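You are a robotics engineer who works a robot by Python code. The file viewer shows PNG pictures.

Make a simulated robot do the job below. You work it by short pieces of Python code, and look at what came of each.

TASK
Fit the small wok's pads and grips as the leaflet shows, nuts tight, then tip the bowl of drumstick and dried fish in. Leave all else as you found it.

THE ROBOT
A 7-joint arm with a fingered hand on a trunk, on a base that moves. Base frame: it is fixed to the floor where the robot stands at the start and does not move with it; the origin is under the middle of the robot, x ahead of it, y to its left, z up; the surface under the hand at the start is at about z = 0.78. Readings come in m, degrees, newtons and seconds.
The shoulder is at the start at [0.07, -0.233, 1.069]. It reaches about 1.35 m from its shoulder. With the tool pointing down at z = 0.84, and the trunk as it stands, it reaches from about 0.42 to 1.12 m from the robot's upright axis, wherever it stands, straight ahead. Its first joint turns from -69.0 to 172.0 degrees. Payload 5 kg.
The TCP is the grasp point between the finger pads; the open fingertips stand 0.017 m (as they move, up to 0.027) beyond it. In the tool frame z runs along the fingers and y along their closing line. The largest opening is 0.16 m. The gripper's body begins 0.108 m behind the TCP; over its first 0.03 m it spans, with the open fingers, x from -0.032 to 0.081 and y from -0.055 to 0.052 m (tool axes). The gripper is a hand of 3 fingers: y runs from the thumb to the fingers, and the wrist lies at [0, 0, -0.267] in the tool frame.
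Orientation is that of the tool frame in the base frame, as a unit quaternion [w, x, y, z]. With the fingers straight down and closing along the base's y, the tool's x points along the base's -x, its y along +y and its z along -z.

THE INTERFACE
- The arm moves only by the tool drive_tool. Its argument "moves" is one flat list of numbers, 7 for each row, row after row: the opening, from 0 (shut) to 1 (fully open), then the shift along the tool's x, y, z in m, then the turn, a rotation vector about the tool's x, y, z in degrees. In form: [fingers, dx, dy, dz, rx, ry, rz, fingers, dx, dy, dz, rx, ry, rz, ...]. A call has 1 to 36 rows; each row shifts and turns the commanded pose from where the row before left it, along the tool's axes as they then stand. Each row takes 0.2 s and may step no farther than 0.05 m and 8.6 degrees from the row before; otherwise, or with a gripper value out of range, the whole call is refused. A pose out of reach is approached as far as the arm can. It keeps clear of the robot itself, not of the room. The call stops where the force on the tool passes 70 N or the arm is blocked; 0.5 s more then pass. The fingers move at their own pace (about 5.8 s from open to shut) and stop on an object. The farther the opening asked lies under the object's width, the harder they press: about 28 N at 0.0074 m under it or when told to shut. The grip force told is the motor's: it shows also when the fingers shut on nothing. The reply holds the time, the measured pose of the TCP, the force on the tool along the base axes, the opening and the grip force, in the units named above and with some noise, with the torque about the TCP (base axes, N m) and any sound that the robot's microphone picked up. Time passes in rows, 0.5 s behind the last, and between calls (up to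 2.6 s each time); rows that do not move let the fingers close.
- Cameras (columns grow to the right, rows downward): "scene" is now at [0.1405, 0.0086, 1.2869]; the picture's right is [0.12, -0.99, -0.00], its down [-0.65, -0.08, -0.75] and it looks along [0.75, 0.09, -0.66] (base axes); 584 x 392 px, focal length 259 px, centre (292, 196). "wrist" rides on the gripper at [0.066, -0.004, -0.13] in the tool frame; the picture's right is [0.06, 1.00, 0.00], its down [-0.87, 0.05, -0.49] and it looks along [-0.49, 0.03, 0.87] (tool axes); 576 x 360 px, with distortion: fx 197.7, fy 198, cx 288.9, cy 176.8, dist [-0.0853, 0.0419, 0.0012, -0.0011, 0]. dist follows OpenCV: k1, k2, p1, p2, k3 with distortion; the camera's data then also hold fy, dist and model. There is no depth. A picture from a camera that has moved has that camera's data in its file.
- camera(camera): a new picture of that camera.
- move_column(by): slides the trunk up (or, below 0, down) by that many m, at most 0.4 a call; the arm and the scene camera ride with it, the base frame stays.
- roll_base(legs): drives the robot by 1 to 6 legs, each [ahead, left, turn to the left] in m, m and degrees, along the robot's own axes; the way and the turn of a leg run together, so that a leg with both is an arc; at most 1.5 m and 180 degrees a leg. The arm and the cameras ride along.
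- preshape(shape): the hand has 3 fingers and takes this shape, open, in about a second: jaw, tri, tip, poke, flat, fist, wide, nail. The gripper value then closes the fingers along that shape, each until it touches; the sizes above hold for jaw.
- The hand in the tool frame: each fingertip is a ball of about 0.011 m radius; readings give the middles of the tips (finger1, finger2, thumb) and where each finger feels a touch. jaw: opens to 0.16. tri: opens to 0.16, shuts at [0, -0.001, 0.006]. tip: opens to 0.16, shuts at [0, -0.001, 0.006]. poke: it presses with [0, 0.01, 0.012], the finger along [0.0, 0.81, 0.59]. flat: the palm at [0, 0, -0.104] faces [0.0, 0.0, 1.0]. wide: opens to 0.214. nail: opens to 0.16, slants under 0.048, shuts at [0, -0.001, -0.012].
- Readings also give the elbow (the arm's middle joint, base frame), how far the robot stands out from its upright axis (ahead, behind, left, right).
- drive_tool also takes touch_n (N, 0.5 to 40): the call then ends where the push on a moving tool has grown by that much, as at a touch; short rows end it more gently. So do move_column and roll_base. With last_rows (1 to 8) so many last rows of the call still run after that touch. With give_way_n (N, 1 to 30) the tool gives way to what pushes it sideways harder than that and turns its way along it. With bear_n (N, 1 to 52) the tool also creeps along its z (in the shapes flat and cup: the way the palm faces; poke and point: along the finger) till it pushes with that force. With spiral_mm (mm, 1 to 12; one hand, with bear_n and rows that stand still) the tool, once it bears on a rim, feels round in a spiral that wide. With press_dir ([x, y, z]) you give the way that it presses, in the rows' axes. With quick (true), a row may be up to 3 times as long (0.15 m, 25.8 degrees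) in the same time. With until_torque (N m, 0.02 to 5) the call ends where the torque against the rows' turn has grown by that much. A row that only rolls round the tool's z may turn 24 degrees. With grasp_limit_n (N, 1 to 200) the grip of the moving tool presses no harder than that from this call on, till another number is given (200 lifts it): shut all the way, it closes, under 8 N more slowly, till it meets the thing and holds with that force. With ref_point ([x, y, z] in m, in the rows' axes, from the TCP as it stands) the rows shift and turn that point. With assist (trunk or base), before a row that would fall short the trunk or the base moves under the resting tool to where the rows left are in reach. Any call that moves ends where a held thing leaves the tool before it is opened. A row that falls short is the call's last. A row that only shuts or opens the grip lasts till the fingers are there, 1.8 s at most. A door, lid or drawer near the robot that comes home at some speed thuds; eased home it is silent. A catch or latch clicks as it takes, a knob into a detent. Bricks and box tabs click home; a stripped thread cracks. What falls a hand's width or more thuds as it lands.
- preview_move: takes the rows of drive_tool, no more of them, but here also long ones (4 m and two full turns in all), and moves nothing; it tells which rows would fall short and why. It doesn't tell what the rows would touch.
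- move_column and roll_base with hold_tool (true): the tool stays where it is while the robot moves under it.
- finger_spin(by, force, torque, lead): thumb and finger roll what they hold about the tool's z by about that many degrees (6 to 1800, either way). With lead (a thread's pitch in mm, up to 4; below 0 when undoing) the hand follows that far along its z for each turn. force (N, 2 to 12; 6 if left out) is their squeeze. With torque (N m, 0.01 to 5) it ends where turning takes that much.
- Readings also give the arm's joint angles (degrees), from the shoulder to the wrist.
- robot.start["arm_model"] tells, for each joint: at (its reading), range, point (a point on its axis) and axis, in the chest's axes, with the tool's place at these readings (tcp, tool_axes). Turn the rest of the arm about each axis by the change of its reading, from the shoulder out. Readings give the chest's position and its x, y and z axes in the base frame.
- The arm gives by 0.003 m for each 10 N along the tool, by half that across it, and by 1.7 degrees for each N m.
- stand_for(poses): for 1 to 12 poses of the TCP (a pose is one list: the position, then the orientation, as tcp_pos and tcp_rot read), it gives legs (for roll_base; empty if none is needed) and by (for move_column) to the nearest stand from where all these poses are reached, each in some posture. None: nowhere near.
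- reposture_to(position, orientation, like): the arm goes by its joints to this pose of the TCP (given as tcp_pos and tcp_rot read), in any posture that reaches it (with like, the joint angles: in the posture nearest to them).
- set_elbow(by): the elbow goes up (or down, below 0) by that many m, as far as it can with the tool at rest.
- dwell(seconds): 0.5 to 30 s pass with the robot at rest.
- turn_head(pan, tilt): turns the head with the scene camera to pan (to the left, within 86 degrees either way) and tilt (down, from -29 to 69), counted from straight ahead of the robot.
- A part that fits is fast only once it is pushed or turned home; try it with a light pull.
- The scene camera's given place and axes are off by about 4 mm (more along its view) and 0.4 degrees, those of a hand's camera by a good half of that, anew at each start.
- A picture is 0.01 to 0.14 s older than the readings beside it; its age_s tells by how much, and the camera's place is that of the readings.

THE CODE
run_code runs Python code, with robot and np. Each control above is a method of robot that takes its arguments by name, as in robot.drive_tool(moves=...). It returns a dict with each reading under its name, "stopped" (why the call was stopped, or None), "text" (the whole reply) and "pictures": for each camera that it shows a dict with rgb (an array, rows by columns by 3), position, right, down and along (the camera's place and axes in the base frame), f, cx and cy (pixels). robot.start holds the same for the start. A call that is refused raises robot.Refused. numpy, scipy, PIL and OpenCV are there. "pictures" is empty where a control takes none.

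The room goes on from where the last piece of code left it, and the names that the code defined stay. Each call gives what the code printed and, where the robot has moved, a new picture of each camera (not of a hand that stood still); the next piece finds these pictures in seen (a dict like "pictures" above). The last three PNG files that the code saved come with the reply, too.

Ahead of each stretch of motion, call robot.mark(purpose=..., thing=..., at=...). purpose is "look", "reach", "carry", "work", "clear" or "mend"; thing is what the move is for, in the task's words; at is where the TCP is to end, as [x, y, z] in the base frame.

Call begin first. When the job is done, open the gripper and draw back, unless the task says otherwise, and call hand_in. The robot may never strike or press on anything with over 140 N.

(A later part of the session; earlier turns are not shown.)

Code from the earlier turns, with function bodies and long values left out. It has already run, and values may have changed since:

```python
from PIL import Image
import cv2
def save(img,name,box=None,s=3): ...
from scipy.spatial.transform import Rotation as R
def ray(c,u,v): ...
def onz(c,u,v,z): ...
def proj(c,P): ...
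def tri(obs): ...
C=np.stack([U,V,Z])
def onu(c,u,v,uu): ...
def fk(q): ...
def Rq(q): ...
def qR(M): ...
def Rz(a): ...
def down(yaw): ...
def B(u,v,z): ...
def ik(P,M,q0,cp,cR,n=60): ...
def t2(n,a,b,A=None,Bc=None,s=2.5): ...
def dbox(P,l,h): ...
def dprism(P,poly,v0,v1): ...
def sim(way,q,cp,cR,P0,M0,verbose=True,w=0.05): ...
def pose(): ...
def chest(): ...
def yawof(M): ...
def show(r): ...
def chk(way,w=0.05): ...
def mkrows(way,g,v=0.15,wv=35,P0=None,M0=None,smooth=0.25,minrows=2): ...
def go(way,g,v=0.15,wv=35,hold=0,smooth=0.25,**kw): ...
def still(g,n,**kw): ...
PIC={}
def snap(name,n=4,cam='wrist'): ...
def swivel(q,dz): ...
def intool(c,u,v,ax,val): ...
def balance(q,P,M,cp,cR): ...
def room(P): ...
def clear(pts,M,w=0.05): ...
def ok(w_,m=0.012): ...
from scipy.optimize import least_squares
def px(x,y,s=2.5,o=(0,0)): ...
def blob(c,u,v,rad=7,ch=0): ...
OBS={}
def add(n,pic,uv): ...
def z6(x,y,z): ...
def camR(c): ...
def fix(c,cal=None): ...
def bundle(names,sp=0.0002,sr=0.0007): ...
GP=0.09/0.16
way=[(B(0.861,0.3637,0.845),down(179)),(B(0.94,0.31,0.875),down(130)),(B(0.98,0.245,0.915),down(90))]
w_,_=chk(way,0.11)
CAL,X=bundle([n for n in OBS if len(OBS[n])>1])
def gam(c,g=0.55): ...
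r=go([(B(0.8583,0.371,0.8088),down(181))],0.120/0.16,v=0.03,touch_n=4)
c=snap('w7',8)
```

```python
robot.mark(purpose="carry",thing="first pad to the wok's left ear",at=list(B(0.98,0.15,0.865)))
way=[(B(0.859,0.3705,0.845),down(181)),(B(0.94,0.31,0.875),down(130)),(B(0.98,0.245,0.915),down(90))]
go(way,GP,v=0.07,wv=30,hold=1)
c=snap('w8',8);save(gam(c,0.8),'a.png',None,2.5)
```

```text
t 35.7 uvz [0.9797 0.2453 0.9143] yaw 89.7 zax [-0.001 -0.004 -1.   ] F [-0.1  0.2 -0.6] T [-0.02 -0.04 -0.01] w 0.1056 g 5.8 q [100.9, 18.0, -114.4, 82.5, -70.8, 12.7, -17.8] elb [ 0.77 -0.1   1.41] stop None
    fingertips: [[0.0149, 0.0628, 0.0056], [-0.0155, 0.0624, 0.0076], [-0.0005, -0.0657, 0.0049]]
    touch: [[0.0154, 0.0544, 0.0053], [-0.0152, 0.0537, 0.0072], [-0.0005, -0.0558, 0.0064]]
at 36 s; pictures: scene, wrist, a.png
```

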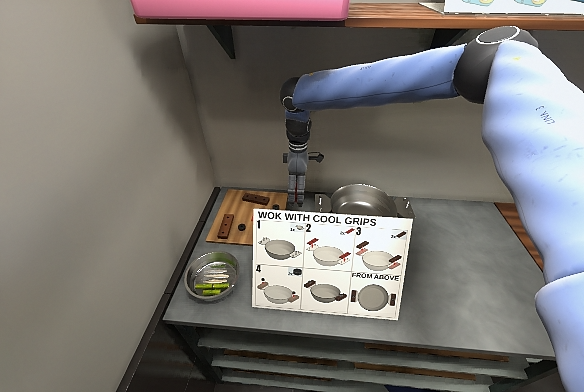

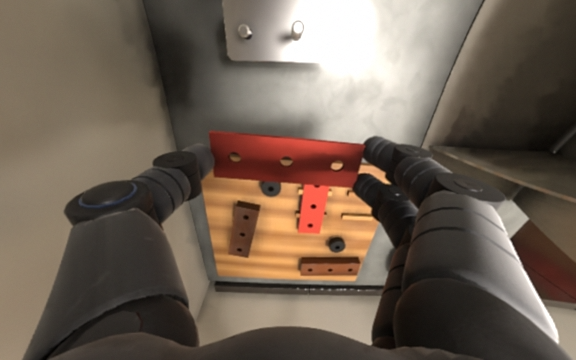

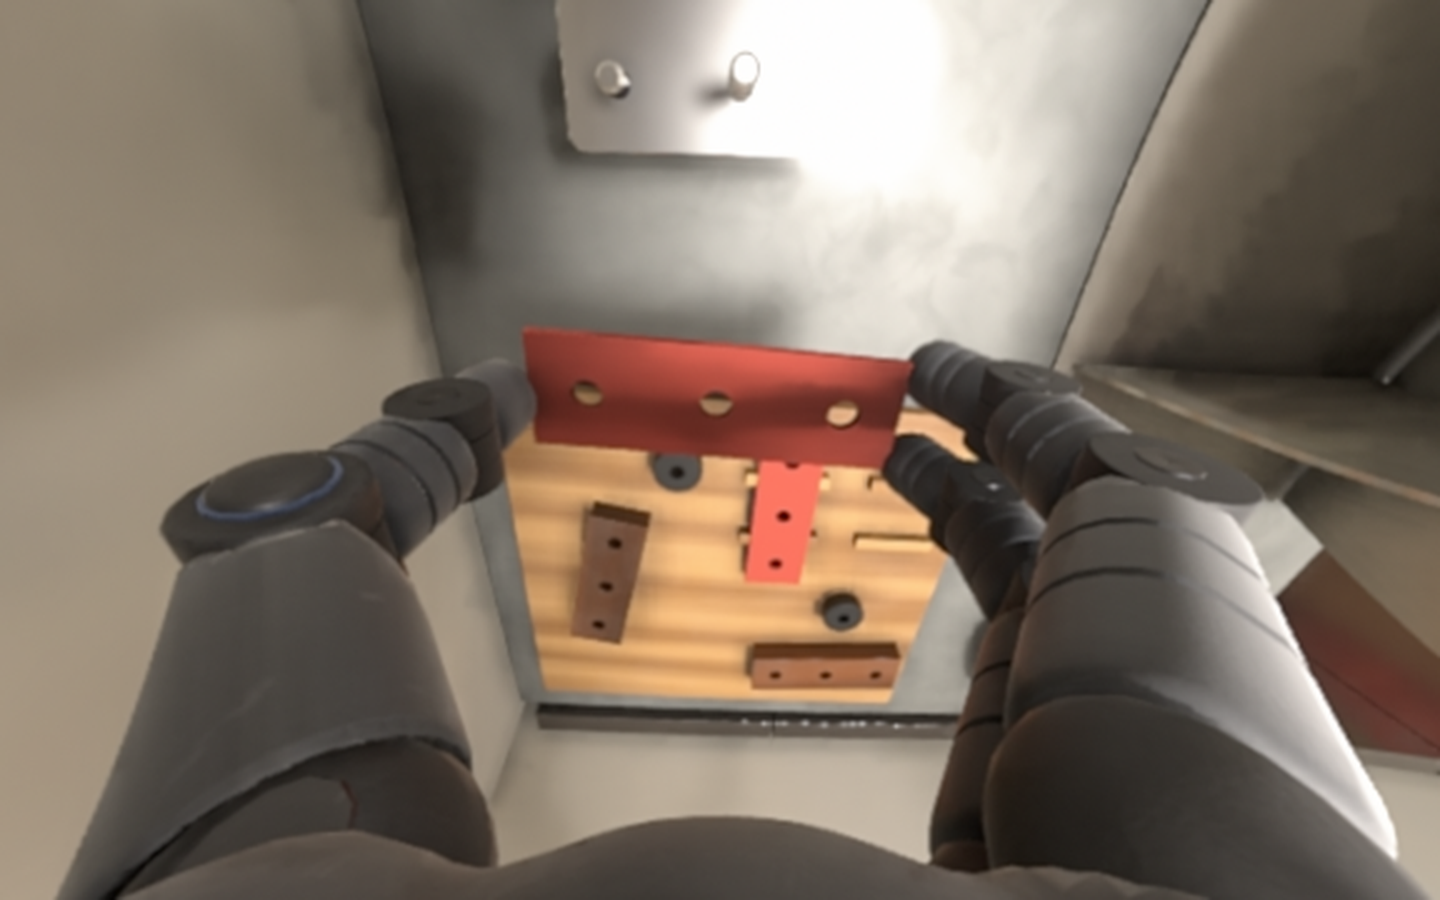

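```python
print(C@onz(fix(PIC['w8']),*px(744,68),0.885))
go([(B(0.98,0.19,0.912),down(90))],GP,v=0.07,hold=1)
c=snap('w9',8);save(gam(c,1),'a.png',(180,50,400,200),6);save(gam(PIC['w8'],2),'b.png',(180,0,400,100),6)
```

```text
[0.9769 0.1578 0.885 ]
t 37.1 uvz [0.9789 0.1898 0.9138] yaw 89.9 zax [-0.002 -0.003 -1.   ] F [-0.2  0.4  0.4] T [ 0.02 -0.   -0.01] w 0.1056 g 5.9 q [101.9, 22.8, -115.7, 85.9, -70.0, 12.0, -19.6] elb [ 0.75 -0.15  1.41] stop None
    fingertips: [[0.0149, 0.0628, 0.0056], [-0.0155, 0.0624, 0.0076], [-0.0005, -0.0657, 0.0049]]
    touch: [[0.0147, 0.0542, 0.0061], [-0.0155, 0.0538, 0.0062], [-0.0008, -0.0564, 0.0061]]
at 37 s; pictures: scene, wrist, a.png, b.png
```

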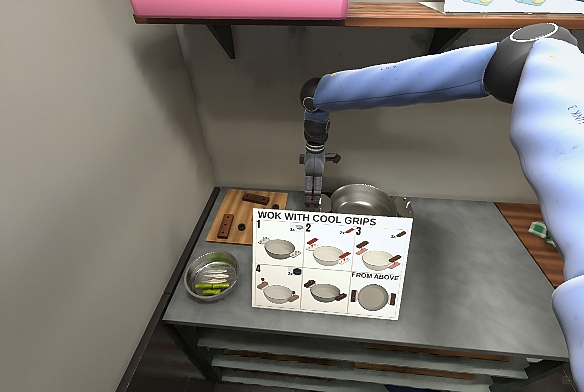

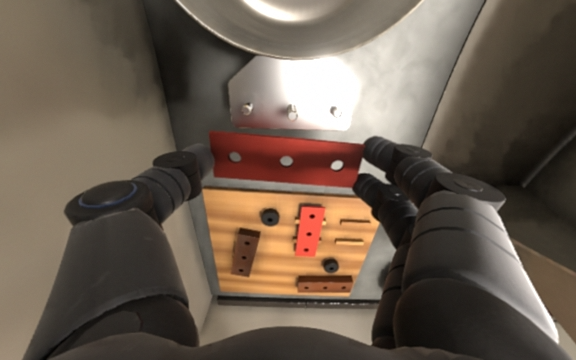

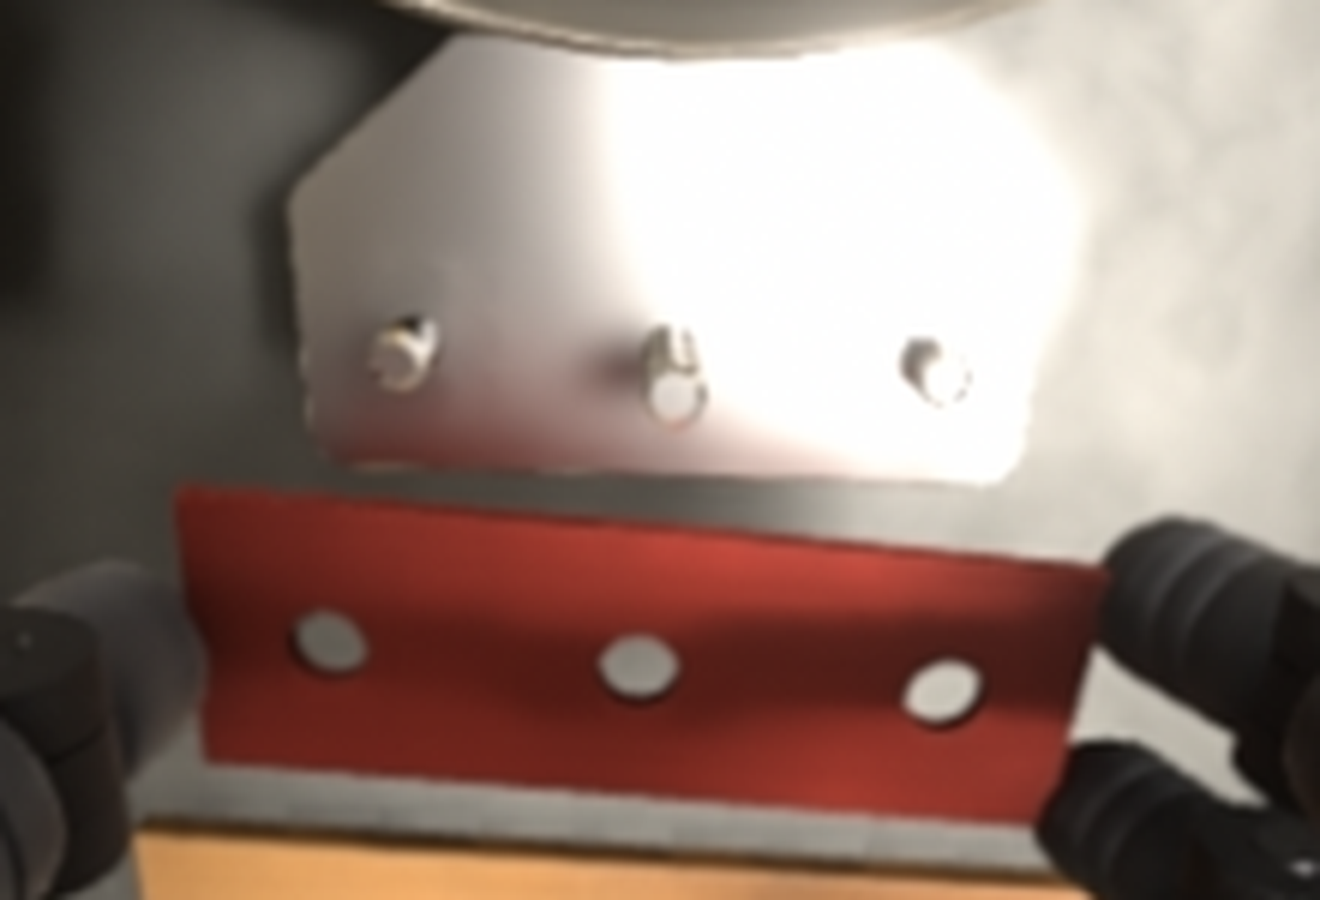

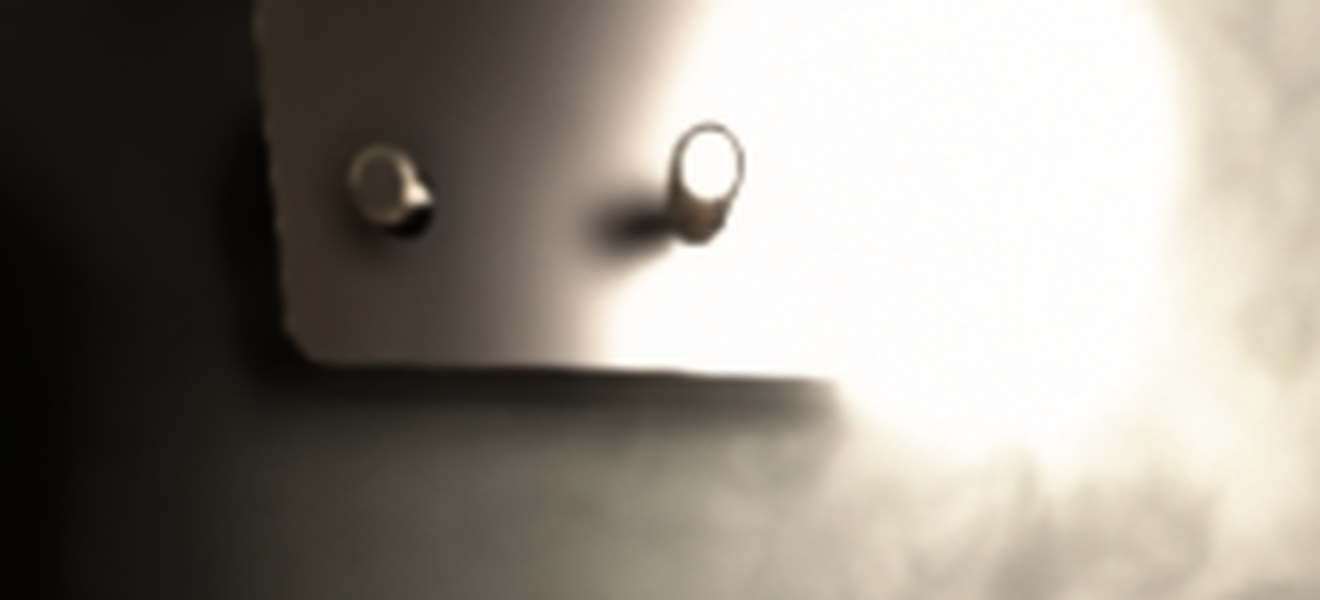

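```python
print(C@(PIC['w9']['position']-PIC['w8']['position']))
def mount():
    ks=[k for k in PIC if k.startswith('w')]
    return np.mean([PIC[k]['M'].T@(PIC[k]['position']-PIC[k]['P']) for k in ks],0),R.from_matrix([PIC[k]['M'].T@camR(PIC[k]) for k in ks]).mean().as_matrix()
MP,MR=mount();print(MP,MR.T)
def tcpcam(c):
    M=camR(c)@MR.T;return c['position']-M@MP,M
for k in PIC:
    P,M=tcpcam(PIC[k]);print(k,C@P,round(yawof(M),2),C@M[:,2],'|',C@PIC[k]['P'])
for n,x in dict(g1a=(875,675),g1b=(825,675),g1c=(775,675),g2a=(615,543),g2b=(606,586),g2c=(598,624),p2b=(783,516),p2c=(775,563),n2=(677,471),n1c=(843,619)).items(): add(n,'w8',blob(PIC['w8'],*px(*x),5))
for n,x in dict(g1a=(342,288),g1b=(324,288),g1c=(306,288),g2a=(246,243),g2b=(243,258),g2c=(241,271),p2a=(311,216),p2b=(309,234),p2c=(306,250),n2=(270,219),n1c=(331,268)).items(): add(n,'w9',blob(PIC['w9'],*x,4))
add('n1c','w7',blob(PIC['w7'],175,125,9))
def bundle(names,sp=0.0003,sr=0.001):
    pics=sorted({k for n in names for k in OBS[n]})
    X0=np.array([tri([(PIC[k],*uv) for k,uv in OBS[n].items()])[0] for n in names])
    def res(x):
        cal=x[:6];X=x[6:6+3*len(names)].reshape(-1,3);D=x[6+3*len(names):].reshape(-1,6)
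        e=[]
        for j,k in enumerate(pics):
            idx=[i for i,n in enumerate(names) if k in OBS[n]]
            e+=list(np.ravel(proj(fix(PIC[k],cal+D[j]),X[idx])-[OBS[names[i]][k] for i in idx])/0.3)
        return np.r_[e,cal[:3]/0.0025,cal[3:]/0.004,np.ravel(D[:,:3])/sp,np.ravel(D[:,3:])/sr,(X[names.index('p1b'),2]-0.8055)/0.0007]
    s=least_squares(res,np.r_[np.zeros(6),X0.ravel(),np.zeros(6*len(pics))],x_scale=0.001,loss='soft_l1')
    sd=np.sqrt(np.diag(np.linalg.inv(s.jac.T@s.jac)))
    print('cal',s.x[:6],'sd',sd[:6],'cost',s.cost,len(s.fun))
    print({k:np.round(1000*d,1) for k,d in zip(pics,s.x[6+3*len(names):].reshape(-1,6))})
    return s.x[:6],dict(zip(names,s.x[6:6+3*len(names)].reshape(-1,3)))
add('Ls','w8',px(709,163,6,(180,0)));add('Ls','w9',px(676,398,6,(180,50)))
add('Lp1','w8',px(380,185,6,(180,0)));add('Lp1','w9',px(395,366,6,(180,50)))
add('Lc','w8',px(316,365,6,(180,0)));add('Lc','w9',px(338,468,6,(180,50)))
add('Lsb','w8',px(696,214,6,(180,0)));add('Lsb','w9',px(671,348,6,(180,50)))
CAL,X=bundle([n for n in OBS if len(OBS[n])>1])
for n in X:print(n,C@X[n])
c=fix(PIC['w9'])
print('Lp2',C@onz(c,*px(946,380,6,(180,50)),X['Lp1'][2]))
def inhand(c0,model,uvs,x0=(0,0,0.005,0,0,0),pr=None):
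    c=fix(c0);P,M=tcpcam(c0);model=np.array(model,float)
    def res(x):
        e=np.ravel(proj(c,P+(x[:3]+R.from_rotvec(x[3:]).apply(model))@M.T)-np.array(uvs))
        return e if pr is None else np.r_[e,x[3:5]/pr*0.3]
    s=least_squares(res,np.array(x0,float),x_scale=0.01);print('in hand',s.x[:3],np.degrees(s.x[3:]),np.round(s.fun,1));return s.x[:3],R.from_rotvec(s.x[3:]).as_matrix()
HP=0.038
mod=[(0,-HP,0),(0,0,0),(0,HP,0),(0.018,-0.055,0),(0.018,0.055,0),(-0.018,-0.055,0)]
uv=[px(*x,6,(180,50)) for x in [(328,646),(639,670),(944,696),(176,491),(1112,574),(206,762)]]
hp,hR=inhand(PIC['w9'],mod,uv)
```

```text
[-0.0011 -0.0562 -0.0008]
[ 0.0653 -0.0042 -0.1297] [[ 0.0623  0.9981 -0.0003]
 [-0.8693  0.0541 -0.4912]
 [-0.4903  0.0309  0.871 ]]
w1 [0.5471 0.4289 1.0075] 22.21 [-0.0007  0.0009 -1.    ] | [0.5475 0.4291 1.0081]
w2 [0.7886 0.4657 0.932 ] 14.89 [-0.0026  0.0004 -1.    ] | [0.7884 0.466  0.9313]
w3 [0.8727 0.3572 0.844 ] 90.21 [-0.0014  0.0032 -1.    ] | [0.8728 0.3575 0.8434]
w4 [0.8626 0.3617 0.8343] 178.85 [ 0.0009 -0.0011 -1.    ] | [0.8618 0.3617 0.8352]
w5 [0.8599 0.3647 0.813 ] 179.25 [-0.002   0.0016 -1.    ] | [0.8598 0.3638 0.8133]
w6 [0.8672 0.3579 0.8435] 175.6 [ 0.0001  0.0006 -1.    ] | [0.8679 0.3584 0.8443]
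w7 [0.8587 0.371  0.8099] -179.06 [ 0.0003  0.001  -1.    ] | [0.8592 0.3705 0.8104]
w8 [0.9792 0.2461 0.9154] 89.76 [-0.002  -0.0038 -1.    ] | [0.9797 0.2453 0.9143]
w9 [0.9782 0.1897 0.9145] 89.88 [-0.0008 -0.0053 -1.    ] | [0.9789 0.1898 0.9138]
cal [ 0.0018  0.0003  0.0043 -0.0002 -0.0015  0.0014] sd [0.0005 0.0006 0.001  0.0015 0.0021 0.0022] cost 31.5143961598284 229
{'w2': array([ 0.1,  0. ,  0. ,  0. ,  0.4, -0.2]), 'w3': array([-0. , -0.1, -0. , -0.2,  0.1, -0.1]), 'w4': array([-0.1,  0.7, -0.1, -0.4, -0.6,  0.2]), 'w5': array([ 0.4, -0. ,  0.5, -0.2,  0.3,  0.8]), 'w6': array([-0.2, -0.4, -0.3,  0.7, -0. , -0.4]), 'w7': array([-0. ,  0.1,  0. , -0.1,  0. , -0.1]), 'w8': array([ 0.3, -0.1,  0. ,  0.5,  0. ,  0.5]), 'w9': array([-0.3,  0.1,  0. , -0.1, -0.3, -0.6])}
p1a [0.8591 0.3265 0.8056]
p1b [0.8595 0.3645 0.8056]
n1 [0.8818 0.4459 0.8084]
g1a [0.8473 0.5076 0.8088]
g1b [0.8852 0.5091 0.8086]
g1c [0.9233 0.5103 0.8085]
g2a [1.0356 0.3866 0.8091]
g2b [1.0433 0.4235 0.8091]
g2c [1.0511 0.4611 0.8088]
p1c [0.86   0.4028 0.8045]
p2a [0.9337 0.3254 0.806 ]
n2 [0.9982 0.3333 0.8087]
bd [0.8143 0.2993 0.7921]
lf [0.7865 0.3495 0.7814]
pc1 [0.8408 0.3098 0.805 ]
pc2 [0.8762 0.3097 0.8055]
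bat [0.8343 0.343  0.7984]
p2b [0.9345 0.3633 0.8052]
p2c [0.9351 0.4011 0.8054]
n1b [0.8834 0.4461 0.8097]
n1c [0.8829 0.4474 0.8075]
Ls [0.9764 0.1589 0.8905]
Lp1 [1.0147 0.1603 0.873 ]
Lc [1.0274 0.1793 0.858 ]
Lsb [0.9766 0.1589 0.8551]
Lp2 [0.938  0.1575 0.873 ]
in hand [ 0.0014 -0.0006  0.0063] [-0.3002  0.3691  1.6114] [ 0.2 -0.1 -0.   0.1 -0.2  0.1  0.   0.1  0.1 -0.1 -0.1 -0. ]
at 37 s; pictures: none, as the robot has not moved
```

```python
def locate(k,names=None,sp=0.0006,sr=0.002):
    names=names or [n for n in OBS if k in OBS[n] and n in X]
    def res(d): return np.r_[np.ravel(proj(fix(PIC[k],CAL+d),np.array([X[n] for n in names]))-[OBS[n][k] for n in names])/0.3,d[:3]/sp,d[3:]/sr]
    s=least_squares(res,np.zeros(6),x_scale=0.001,loss='soft_l1');print('locate',k,len(names),np.round(1000*s.x,1),'rms px',0.3*np.sqrt(np.mean(s.fun[:-6]**2)))
    return fix(PIC[k],s.x)
def gofrom(c,way,g,v=0.05,wv=25,hold=0,**kw):
    P0,M0=tcpcam(c);rows=mkrows(way,g,v,wv,P0,M0);rows+=[[rows[-1][0],0,0,0,0,0,0]]*hold
    return show(robot.drive_tool(moves=[float(x) for rw in rows for x in rw],**kw))
def place(xy,z,yaw,hp,hR):
    M=down(yaw)@hR.T;return np.array([xy[0],xy[1],z])-M@hp,M
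c9=locate('w9')
X['Lp2']=onz(fix(c9),*px(946,380,6,(180,50)),X['Lp1'][2])
print(C@X['Lp2'])
tg=place(X['Ls'],0.8905+0.006,92.1,hp,hR);print(C@tg[0],yawof(tg[1]))
gofrom(c9,[(tg[0]+[0,0,0.005],tg[1]),tg],GP,v=0.04,hold=2)
c=snap('w10',10);save(gam(c,1),'a.png',(180,70,400,220),6)
```

```text
locate w9 15 [-0.3  0.1  0.1 -0.1 -0.4 -1. ] rms px 0.18518301280495011
[0.9385 0.1576 0.873 ]
[0.9757 0.1602 0.9028] 93.71038916980132
t 38.8 uvz [0.9753 0.161  0.9031] yaw 93.8 zax [ 0.006  0.013 -1.   ] F [ 0.4 -0.8  0. ] T [ 0.01  0.02 -0.02] w 0.1057 g 5.9 q [101.7, 26.0, -116.5, 88.3, -68.2, 10.6, -24.4] elb [ 0.75 -0.18  1.41] stop None
    mean force: [-0.24, 0.13, 0.05]
    fingertips: [[0.0149, 0.0628, 0.0056], [-0.0152, 0.0631, 0.0069], [0.0002, -0.0647, 0.0042]]
    touch: [[0.0155, 0.0547, 0.006], [-0.0153, 0.0538, 0.0072], [0.0002, -0.0564, 0.0059]]
at 39 s; pictures: scene, wrist, a.png
```

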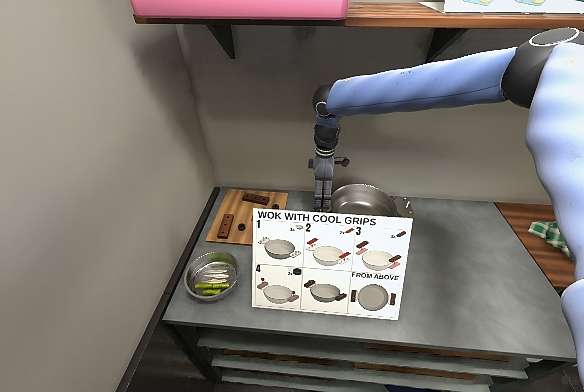

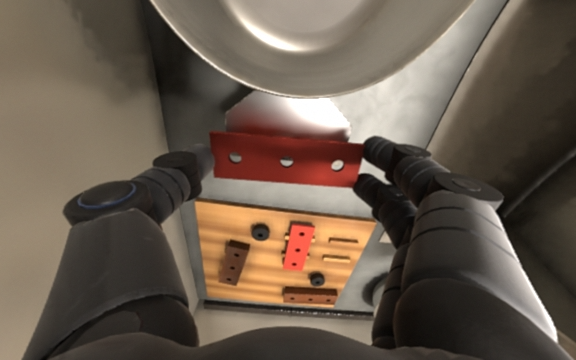

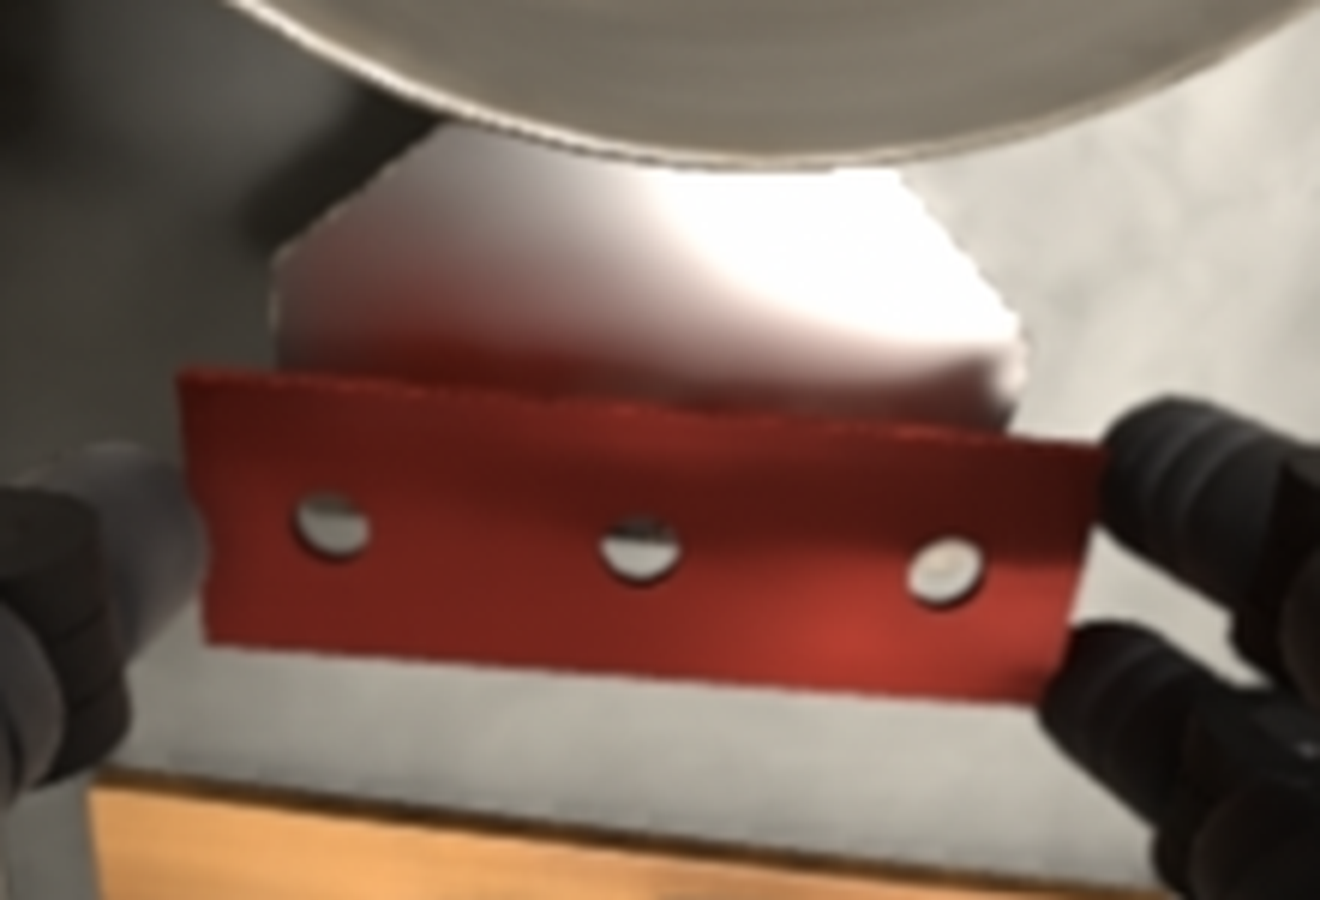

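```python
def track(k,names,rad=4):
    c=fix(PIC[k])
    for n in names:
        u0=proj(c,X[n])[0]
        try:
            u1=np.array(blob(PIC[k],*u0,rad));u1=np.array(blob(PIC[k],*u1,rad))
            if np.linalg.norm(u1-u0)<2:add(n,k,u1)
        except Exception as e: pass
def circ(P,r,n=28,M=np.eye(3)): 
    a=np.linspace(0,2*np.pi,n,endpoint=False);return P+r*np.stack([np.cos(a),np.sin(a),0*a],1)@M.T
def over(c0,sets,box,s,name,g=0.7):
    c=fix(c0);im=Image.fromarray(gam(c0,g).astype(np.uint8)).crop(box);im=np.array(im.resize((int(im.width*s),int(im.height*s)),Image.LANCZOS))
    cols=[(0,255,0),(0,200,255),(255,255,0),(255,0,255)]
    for i,S in enumerate(sets):
        for x in proj(c,S): cv2.circle(im,tuple(np.round((x-box[:2]+.5)*s-.5).astype(int).tolist()),1,cols[i%4],-1)
    Image.fromarray(im).save(name)
track('w10',['g1a','g1b','g1c','g2a','g2b','g2c','p2a','p2b','p2c','n2','n1c'])
c10=locate('w10')
uv=[px(*x,6,(180,70)) for x in [(330,529),(641,552),(945,575),(178,374),(207,642)]]
hp,hR=inhand(c10,mod[:4]+mod[5:],uv)
P,M=tcpcam(c10);H=[P+M@(hp+hR@np.array(m)) for m in mod[:3]]
for h,n in zip(H,['Lp1','Ls','Lp2']):print(C@(h-X[n])*1000)
over(c10,[circ(X['Ls'],0.004),circ(H[1],0.0047)],(262,140,312,180),22,'a.png')
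```

```text
locate w10 11 [ 0.2  1.  -0.1 -0.9 -0.5 -2. ] rms px 0.2680002833997972
in hand [ 0.0013 -0.0003  0.0063] [-0.0193  1.0452  1.5402] [ 0.2 -0.3  0.  -0.1 -0.1  0.2 -0.2  0.   0.1  0.2]
[-0.6824  2.6317 22.4644]
[-0.327   2.428   4.6625]
[-0.3592  2.1037 21.902 ]
at 39 s; pictures: a.png
```

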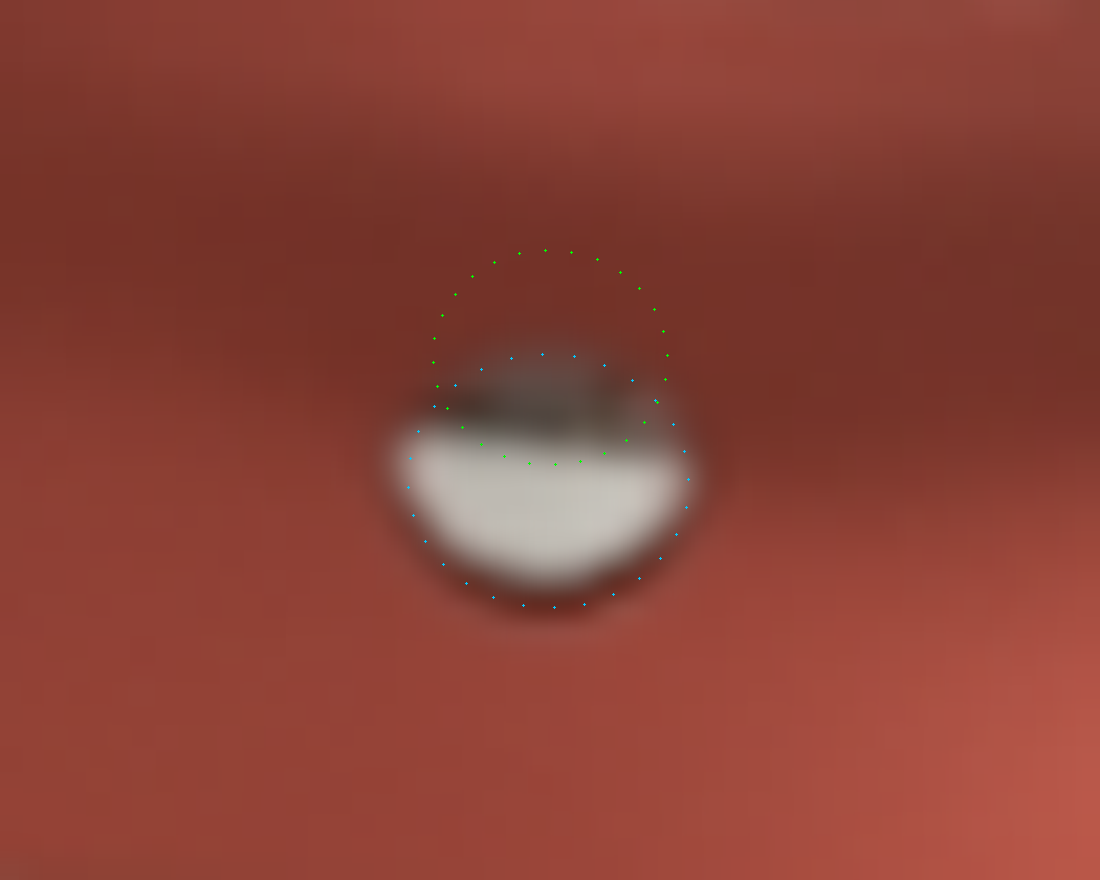

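```python
def line(a,b,n=60): return a+np.linspace(0,1,n)[:,None]*(b-a)
f9=fix(c9);e=lambda x,z=0.857:onz(f9,*px(*x,6,(180,50)),z)
E=np.r_[line(e((345,468)),e((985,487)),150),line(e((290,200)),e((450,40)),30),line(e((288,210)),e((308,435)),30)]
over(c10,[E,circ(X['Ls'],0.004)],(215,85,365,185),9,'a.png')
over(c9,[E,circ(X['Ls'],0.004)],(215,45,365,145),9,'b.png',1.2)
c8=locate('w8');over(c8,[E,circ(X['Ls'],0.004)],(215,0,365,100),9,'c.png',1.2)
```

```text
locate w8 14 [ 0.3 -0.1  0.   0.6 -0.1  0.6] rms px 0.05899657745841034
at 39 s; pictures: a.png, b.png, c.png
```

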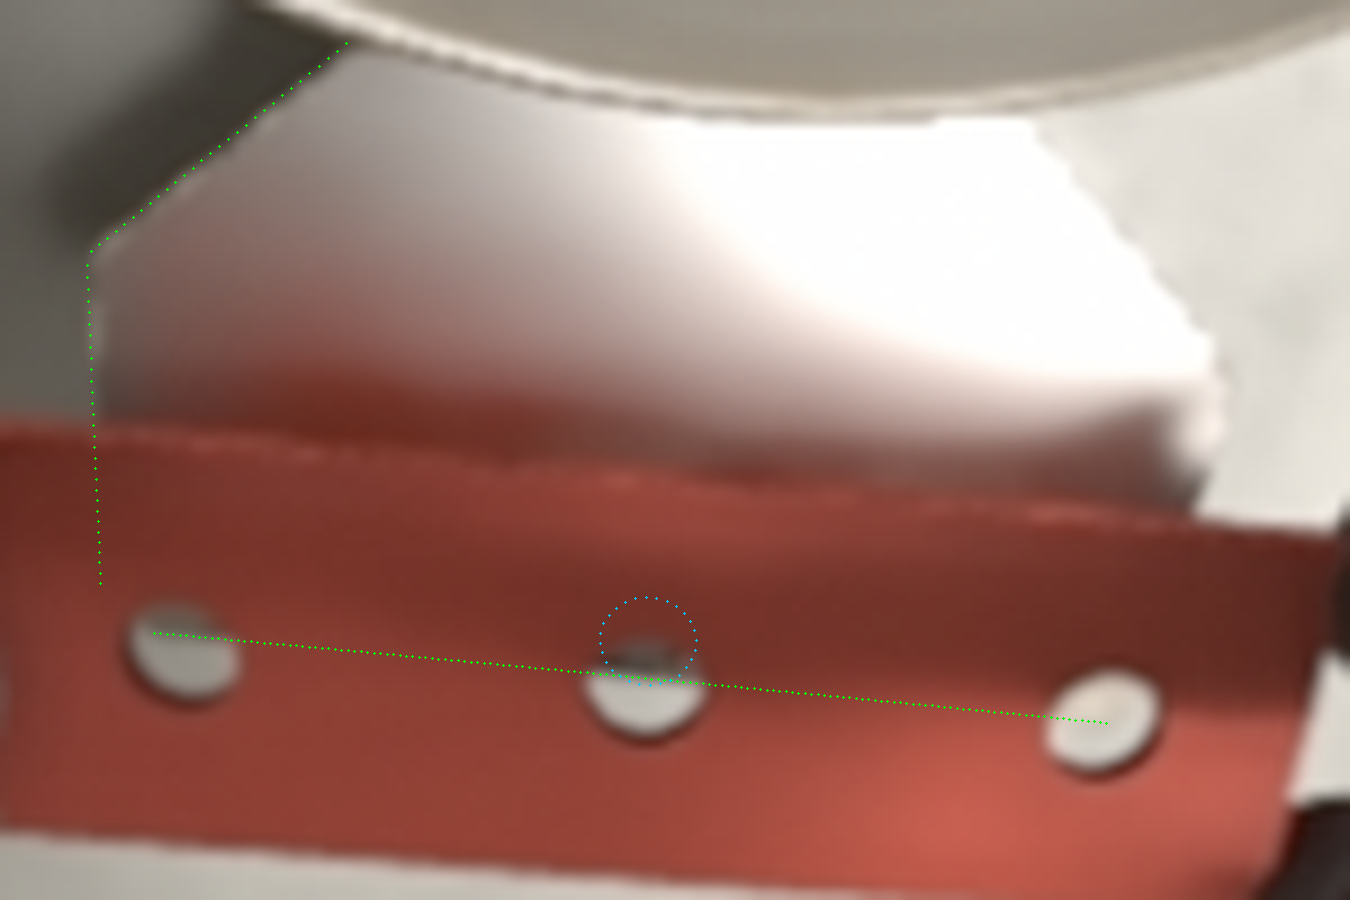

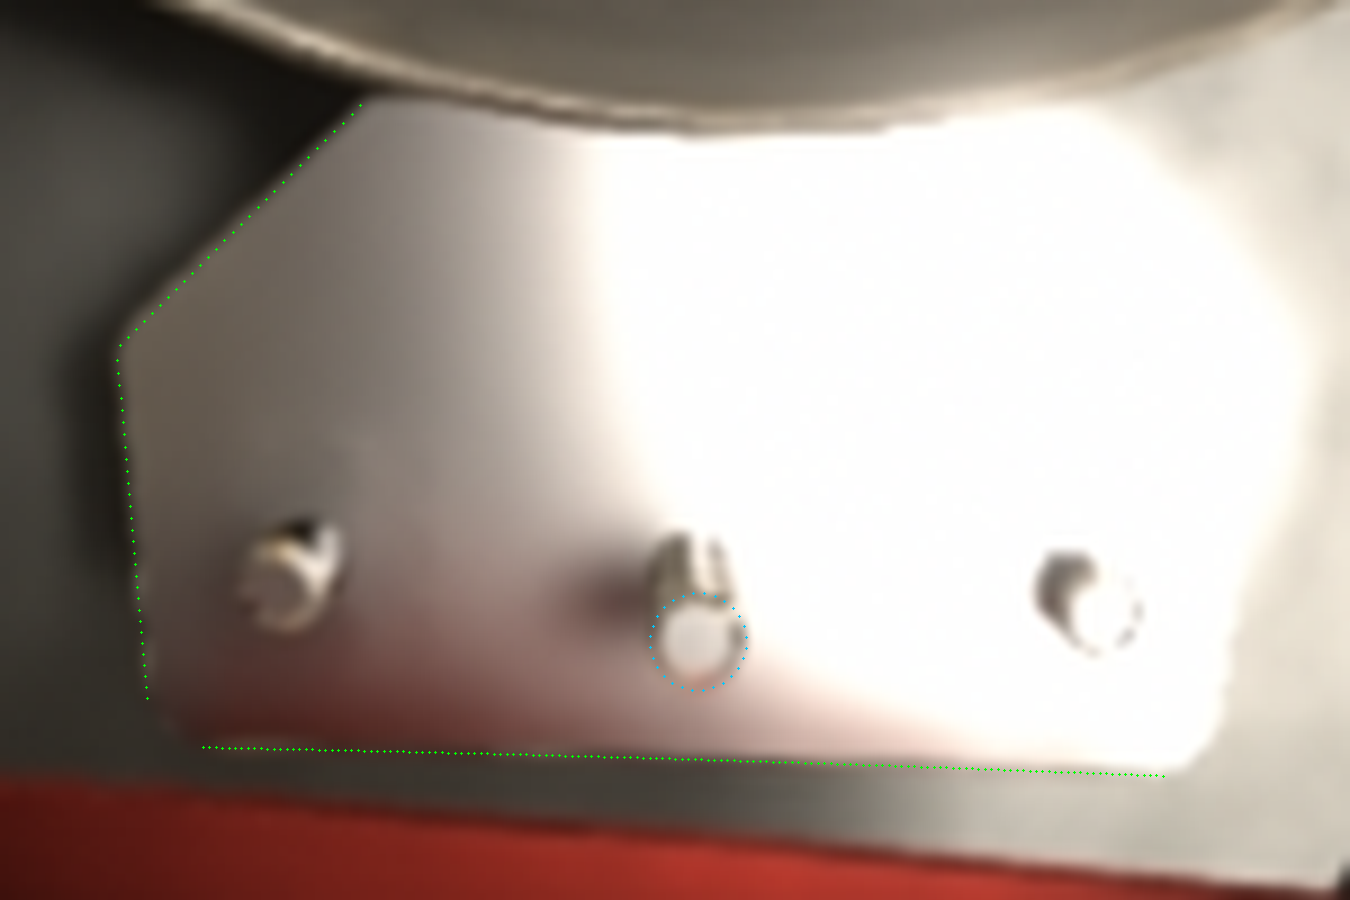

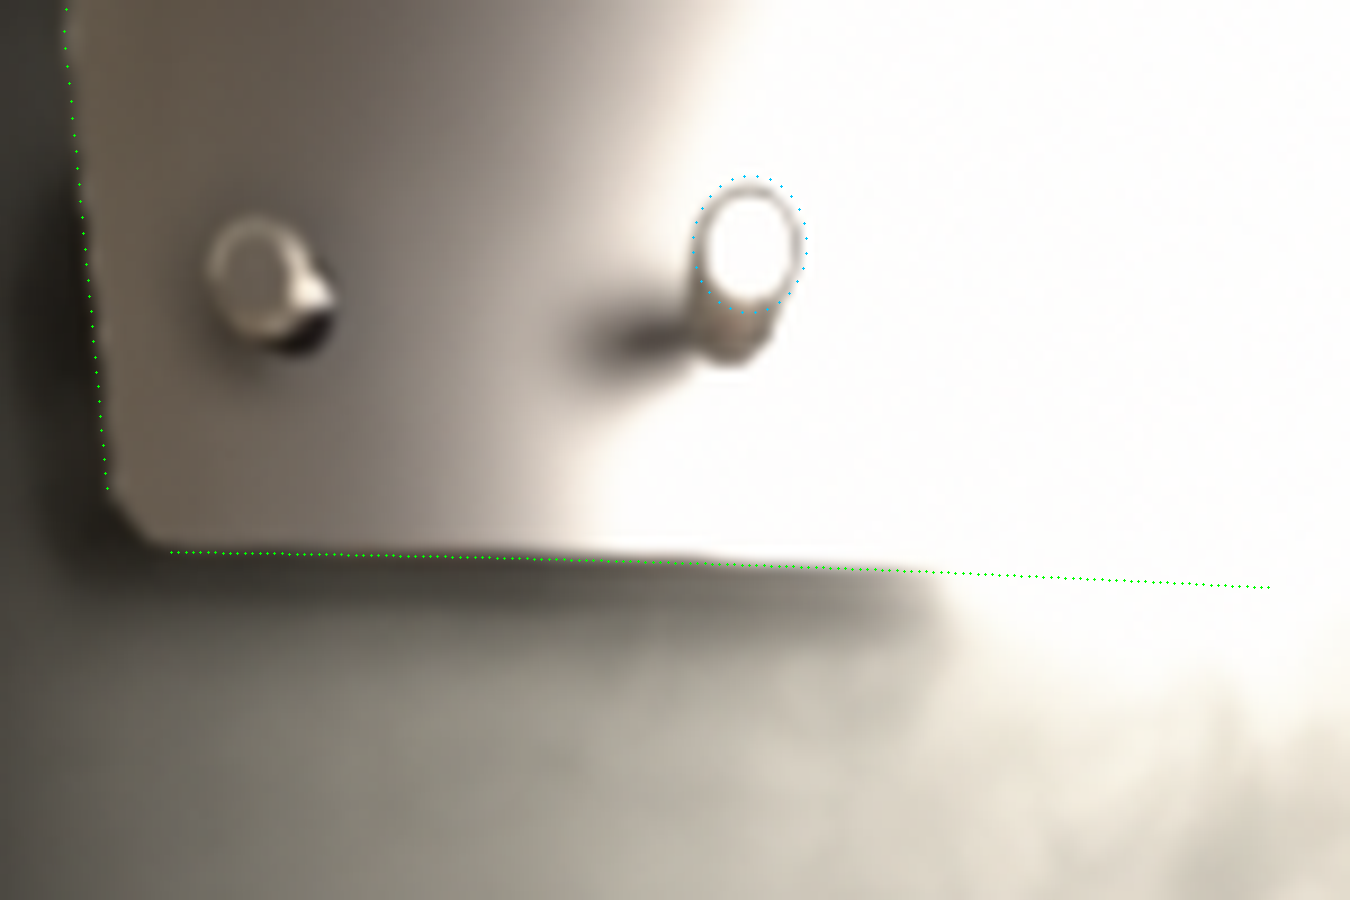

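```python
def rel(steps,g,**kw):
    # steps: (du,dv,dz,dyaw) in the counter frame
    P,M=pose();rows=[]
    for s in steps:
        dy=s[3] if len(s)>3 else 0
        rows+=[g]+list(M.T@B(*s[:3]))+list(M.T@np.array([0,0,dy]));M=Rz(dy)@M
    return show(robot.drive_tool(moves=[float(x) for x in rows],**kw))
rel([(0.0002,-0.0024,0),(0,0,0)]+[(0,0,-0.002)]*7,GP,touch_n=1.5)
c=snap('w11',10);save(gam(c,0.8),'a.png',(180,70,400,220),6)
```

```text
t 40.4 uvz [0.9763 0.158  0.8996] yaw 93.8 zax [ 0.006  0.013 -1.   ] F [-0.7  0.5 -0.1] T [-0.01 -0.01  0.  ] w 0.1056 g 6.3 q [101.5, 26.2, -116.5, 88.2, -68.1, 10.5, -24.6] elb [ 0.75 -0.19  1.41] stop stopped in row 5: the force on the tool changed by as much as was asked; the commanded pose now lies on the row's line, as far along as the tool got
    fingertips: [[0.0149, 0.0628, 0.0056], [-0.0152, 0.0631, 0.0069], [0.0002, -0.0647, 0.0042]]
    touch: [[0.015, 0.0554, 0.0059], [-0.0149, 0.0536, 0.0071], [-0.0001, -0.0562, 0.0049]]
    stopped in row 5: the force on the tool changed by as much as was asked; the commanded pose now lies on the row's line, as far along as the tool got
at 40 s; pictures: scene, wrist, a.png
```

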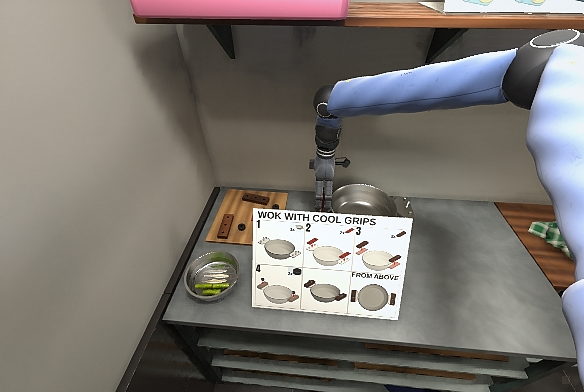

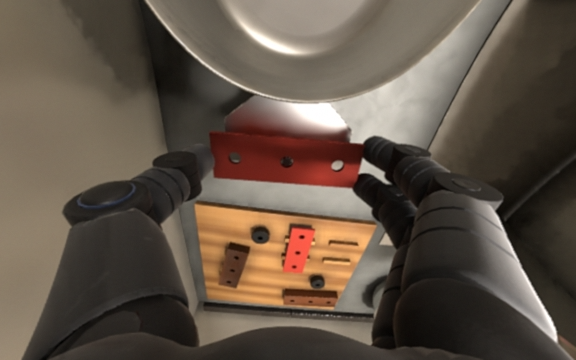

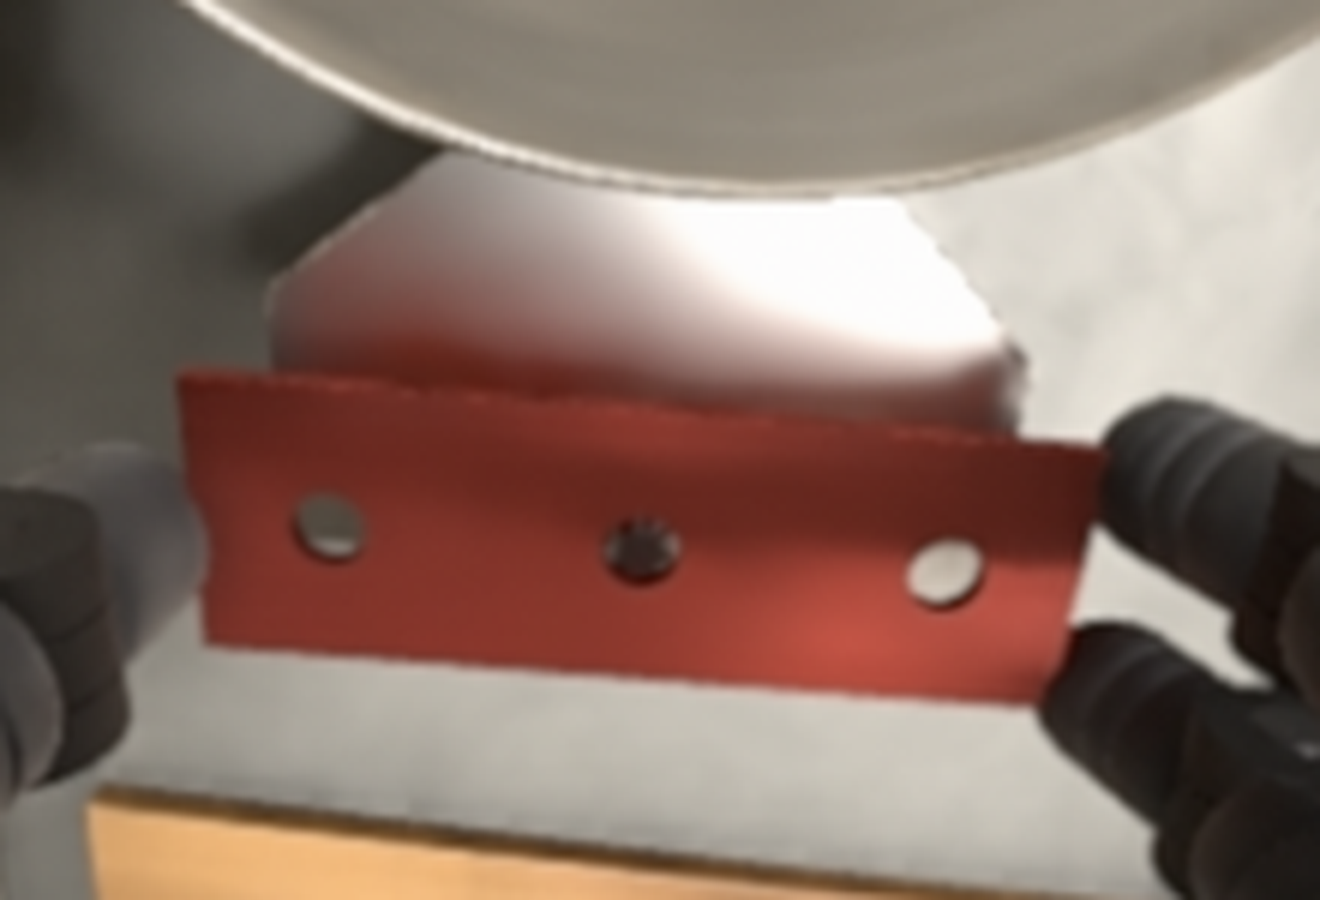

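```python
BOARD=['g1a','g1b','g1c','g2a','g2b','g2c','p2a','p2b','p2c','n2','n1c']
track('w11',BOARD)
c11=locate('w11')
P,M=tcpcam(c11);H=[P+M@(hp+hR@np.array(m)) for m in mod[:3]]
for h,n in zip(H,['Lp1','Ls','Lp2']):print(C@(h-X[n])*1000)
over(c11,[circ(X['Ls'],0.004),circ(H[1],0.0047)],(262,140,312,180),22,'a.png',0.5)
```

```text
locate w11 11 [ 0.6  0.2  0.2  1.8  0.7 -0.8] rms px 0.2624223749677213
[-0.1739 -0.9239 20.2409]
[ 0.1818 -1.1321  2.4166]
[ 0.15   -1.4609 19.6337]
at 40 s; pictures: a.png
```

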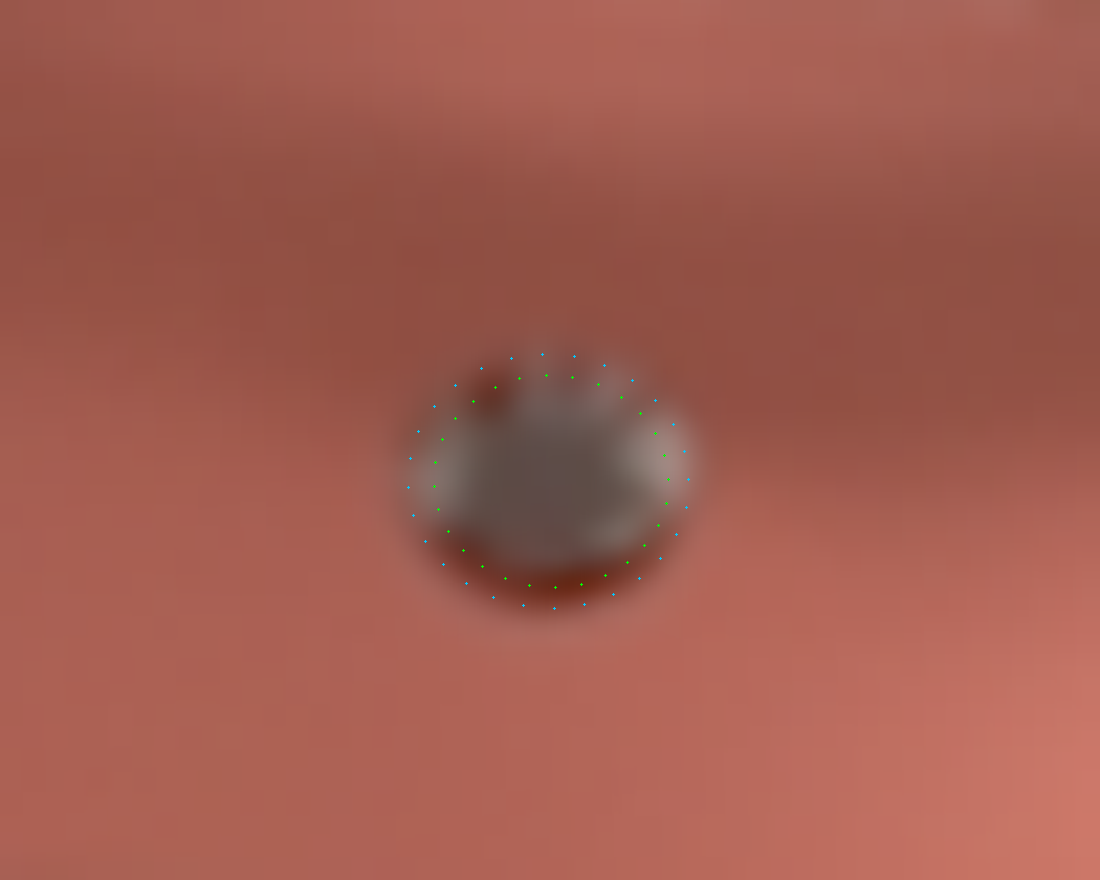

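```python
rel([(-0.0002,0.001,0.0002),(0,0,0)]+[(0,0,-0.0015)]*4+[(0,0,-0.003)]*2,GP,touch_n=2)
c=snap('w12',10);save(gam(c,0.8),'a.png',(180,70,400,220),6)
track('w12',BOARD)
c12=locate('w12')
P,M=tcpcam(c12);H=[P+M@(hp+hR@np.array(m)) for m in mod[:3]]
for h,n in zip(H,['Lp1','Ls','Lp2']):print(C@(h-X[n])*1000)
over(c12,[circ(X['Ls'],0.004),circ(H[1],0.0047)],(262,140,312,180),22,'b.png',0.5)
```

```text
t 42.5 uvz [0.9772 0.16   0.8879] yaw 93.8 zax [ 0.006  0.013 -1.   ] F [-0.3 -0.3  0.1] T [ 0.02 -0.04 -0.02] w 0.1056 g 5.6 q [100.7, 26.0, -116.7, 87.9, -67.6, 9.9, -24.7] elb [ 0.75 -0.18  1.4 ] stop None
    fingertips: [[0.0149, 0.0628, 0.0056], [-0.0152, 0.0631, 0.0069], [0.0002, -0.0647, 0.0042]]
    touch: [[0.0148, 0.0552, 0.0061], [-0.0148, 0.0538, 0.0075], [0.0005, -0.0568, 0.0058]]
locate w12 11 [ 0.5  0.4  0.   0.2  0.2 -2.1] rms px 0.26877537474349816
[-0.1914 -0.0343  8.935 ]
[ 0.1634 -0.2262 -8.8628]
[ 0.1307 -0.5386  8.3808]
at 43 s; pictures: scene, wrist, a.png, b.png
```

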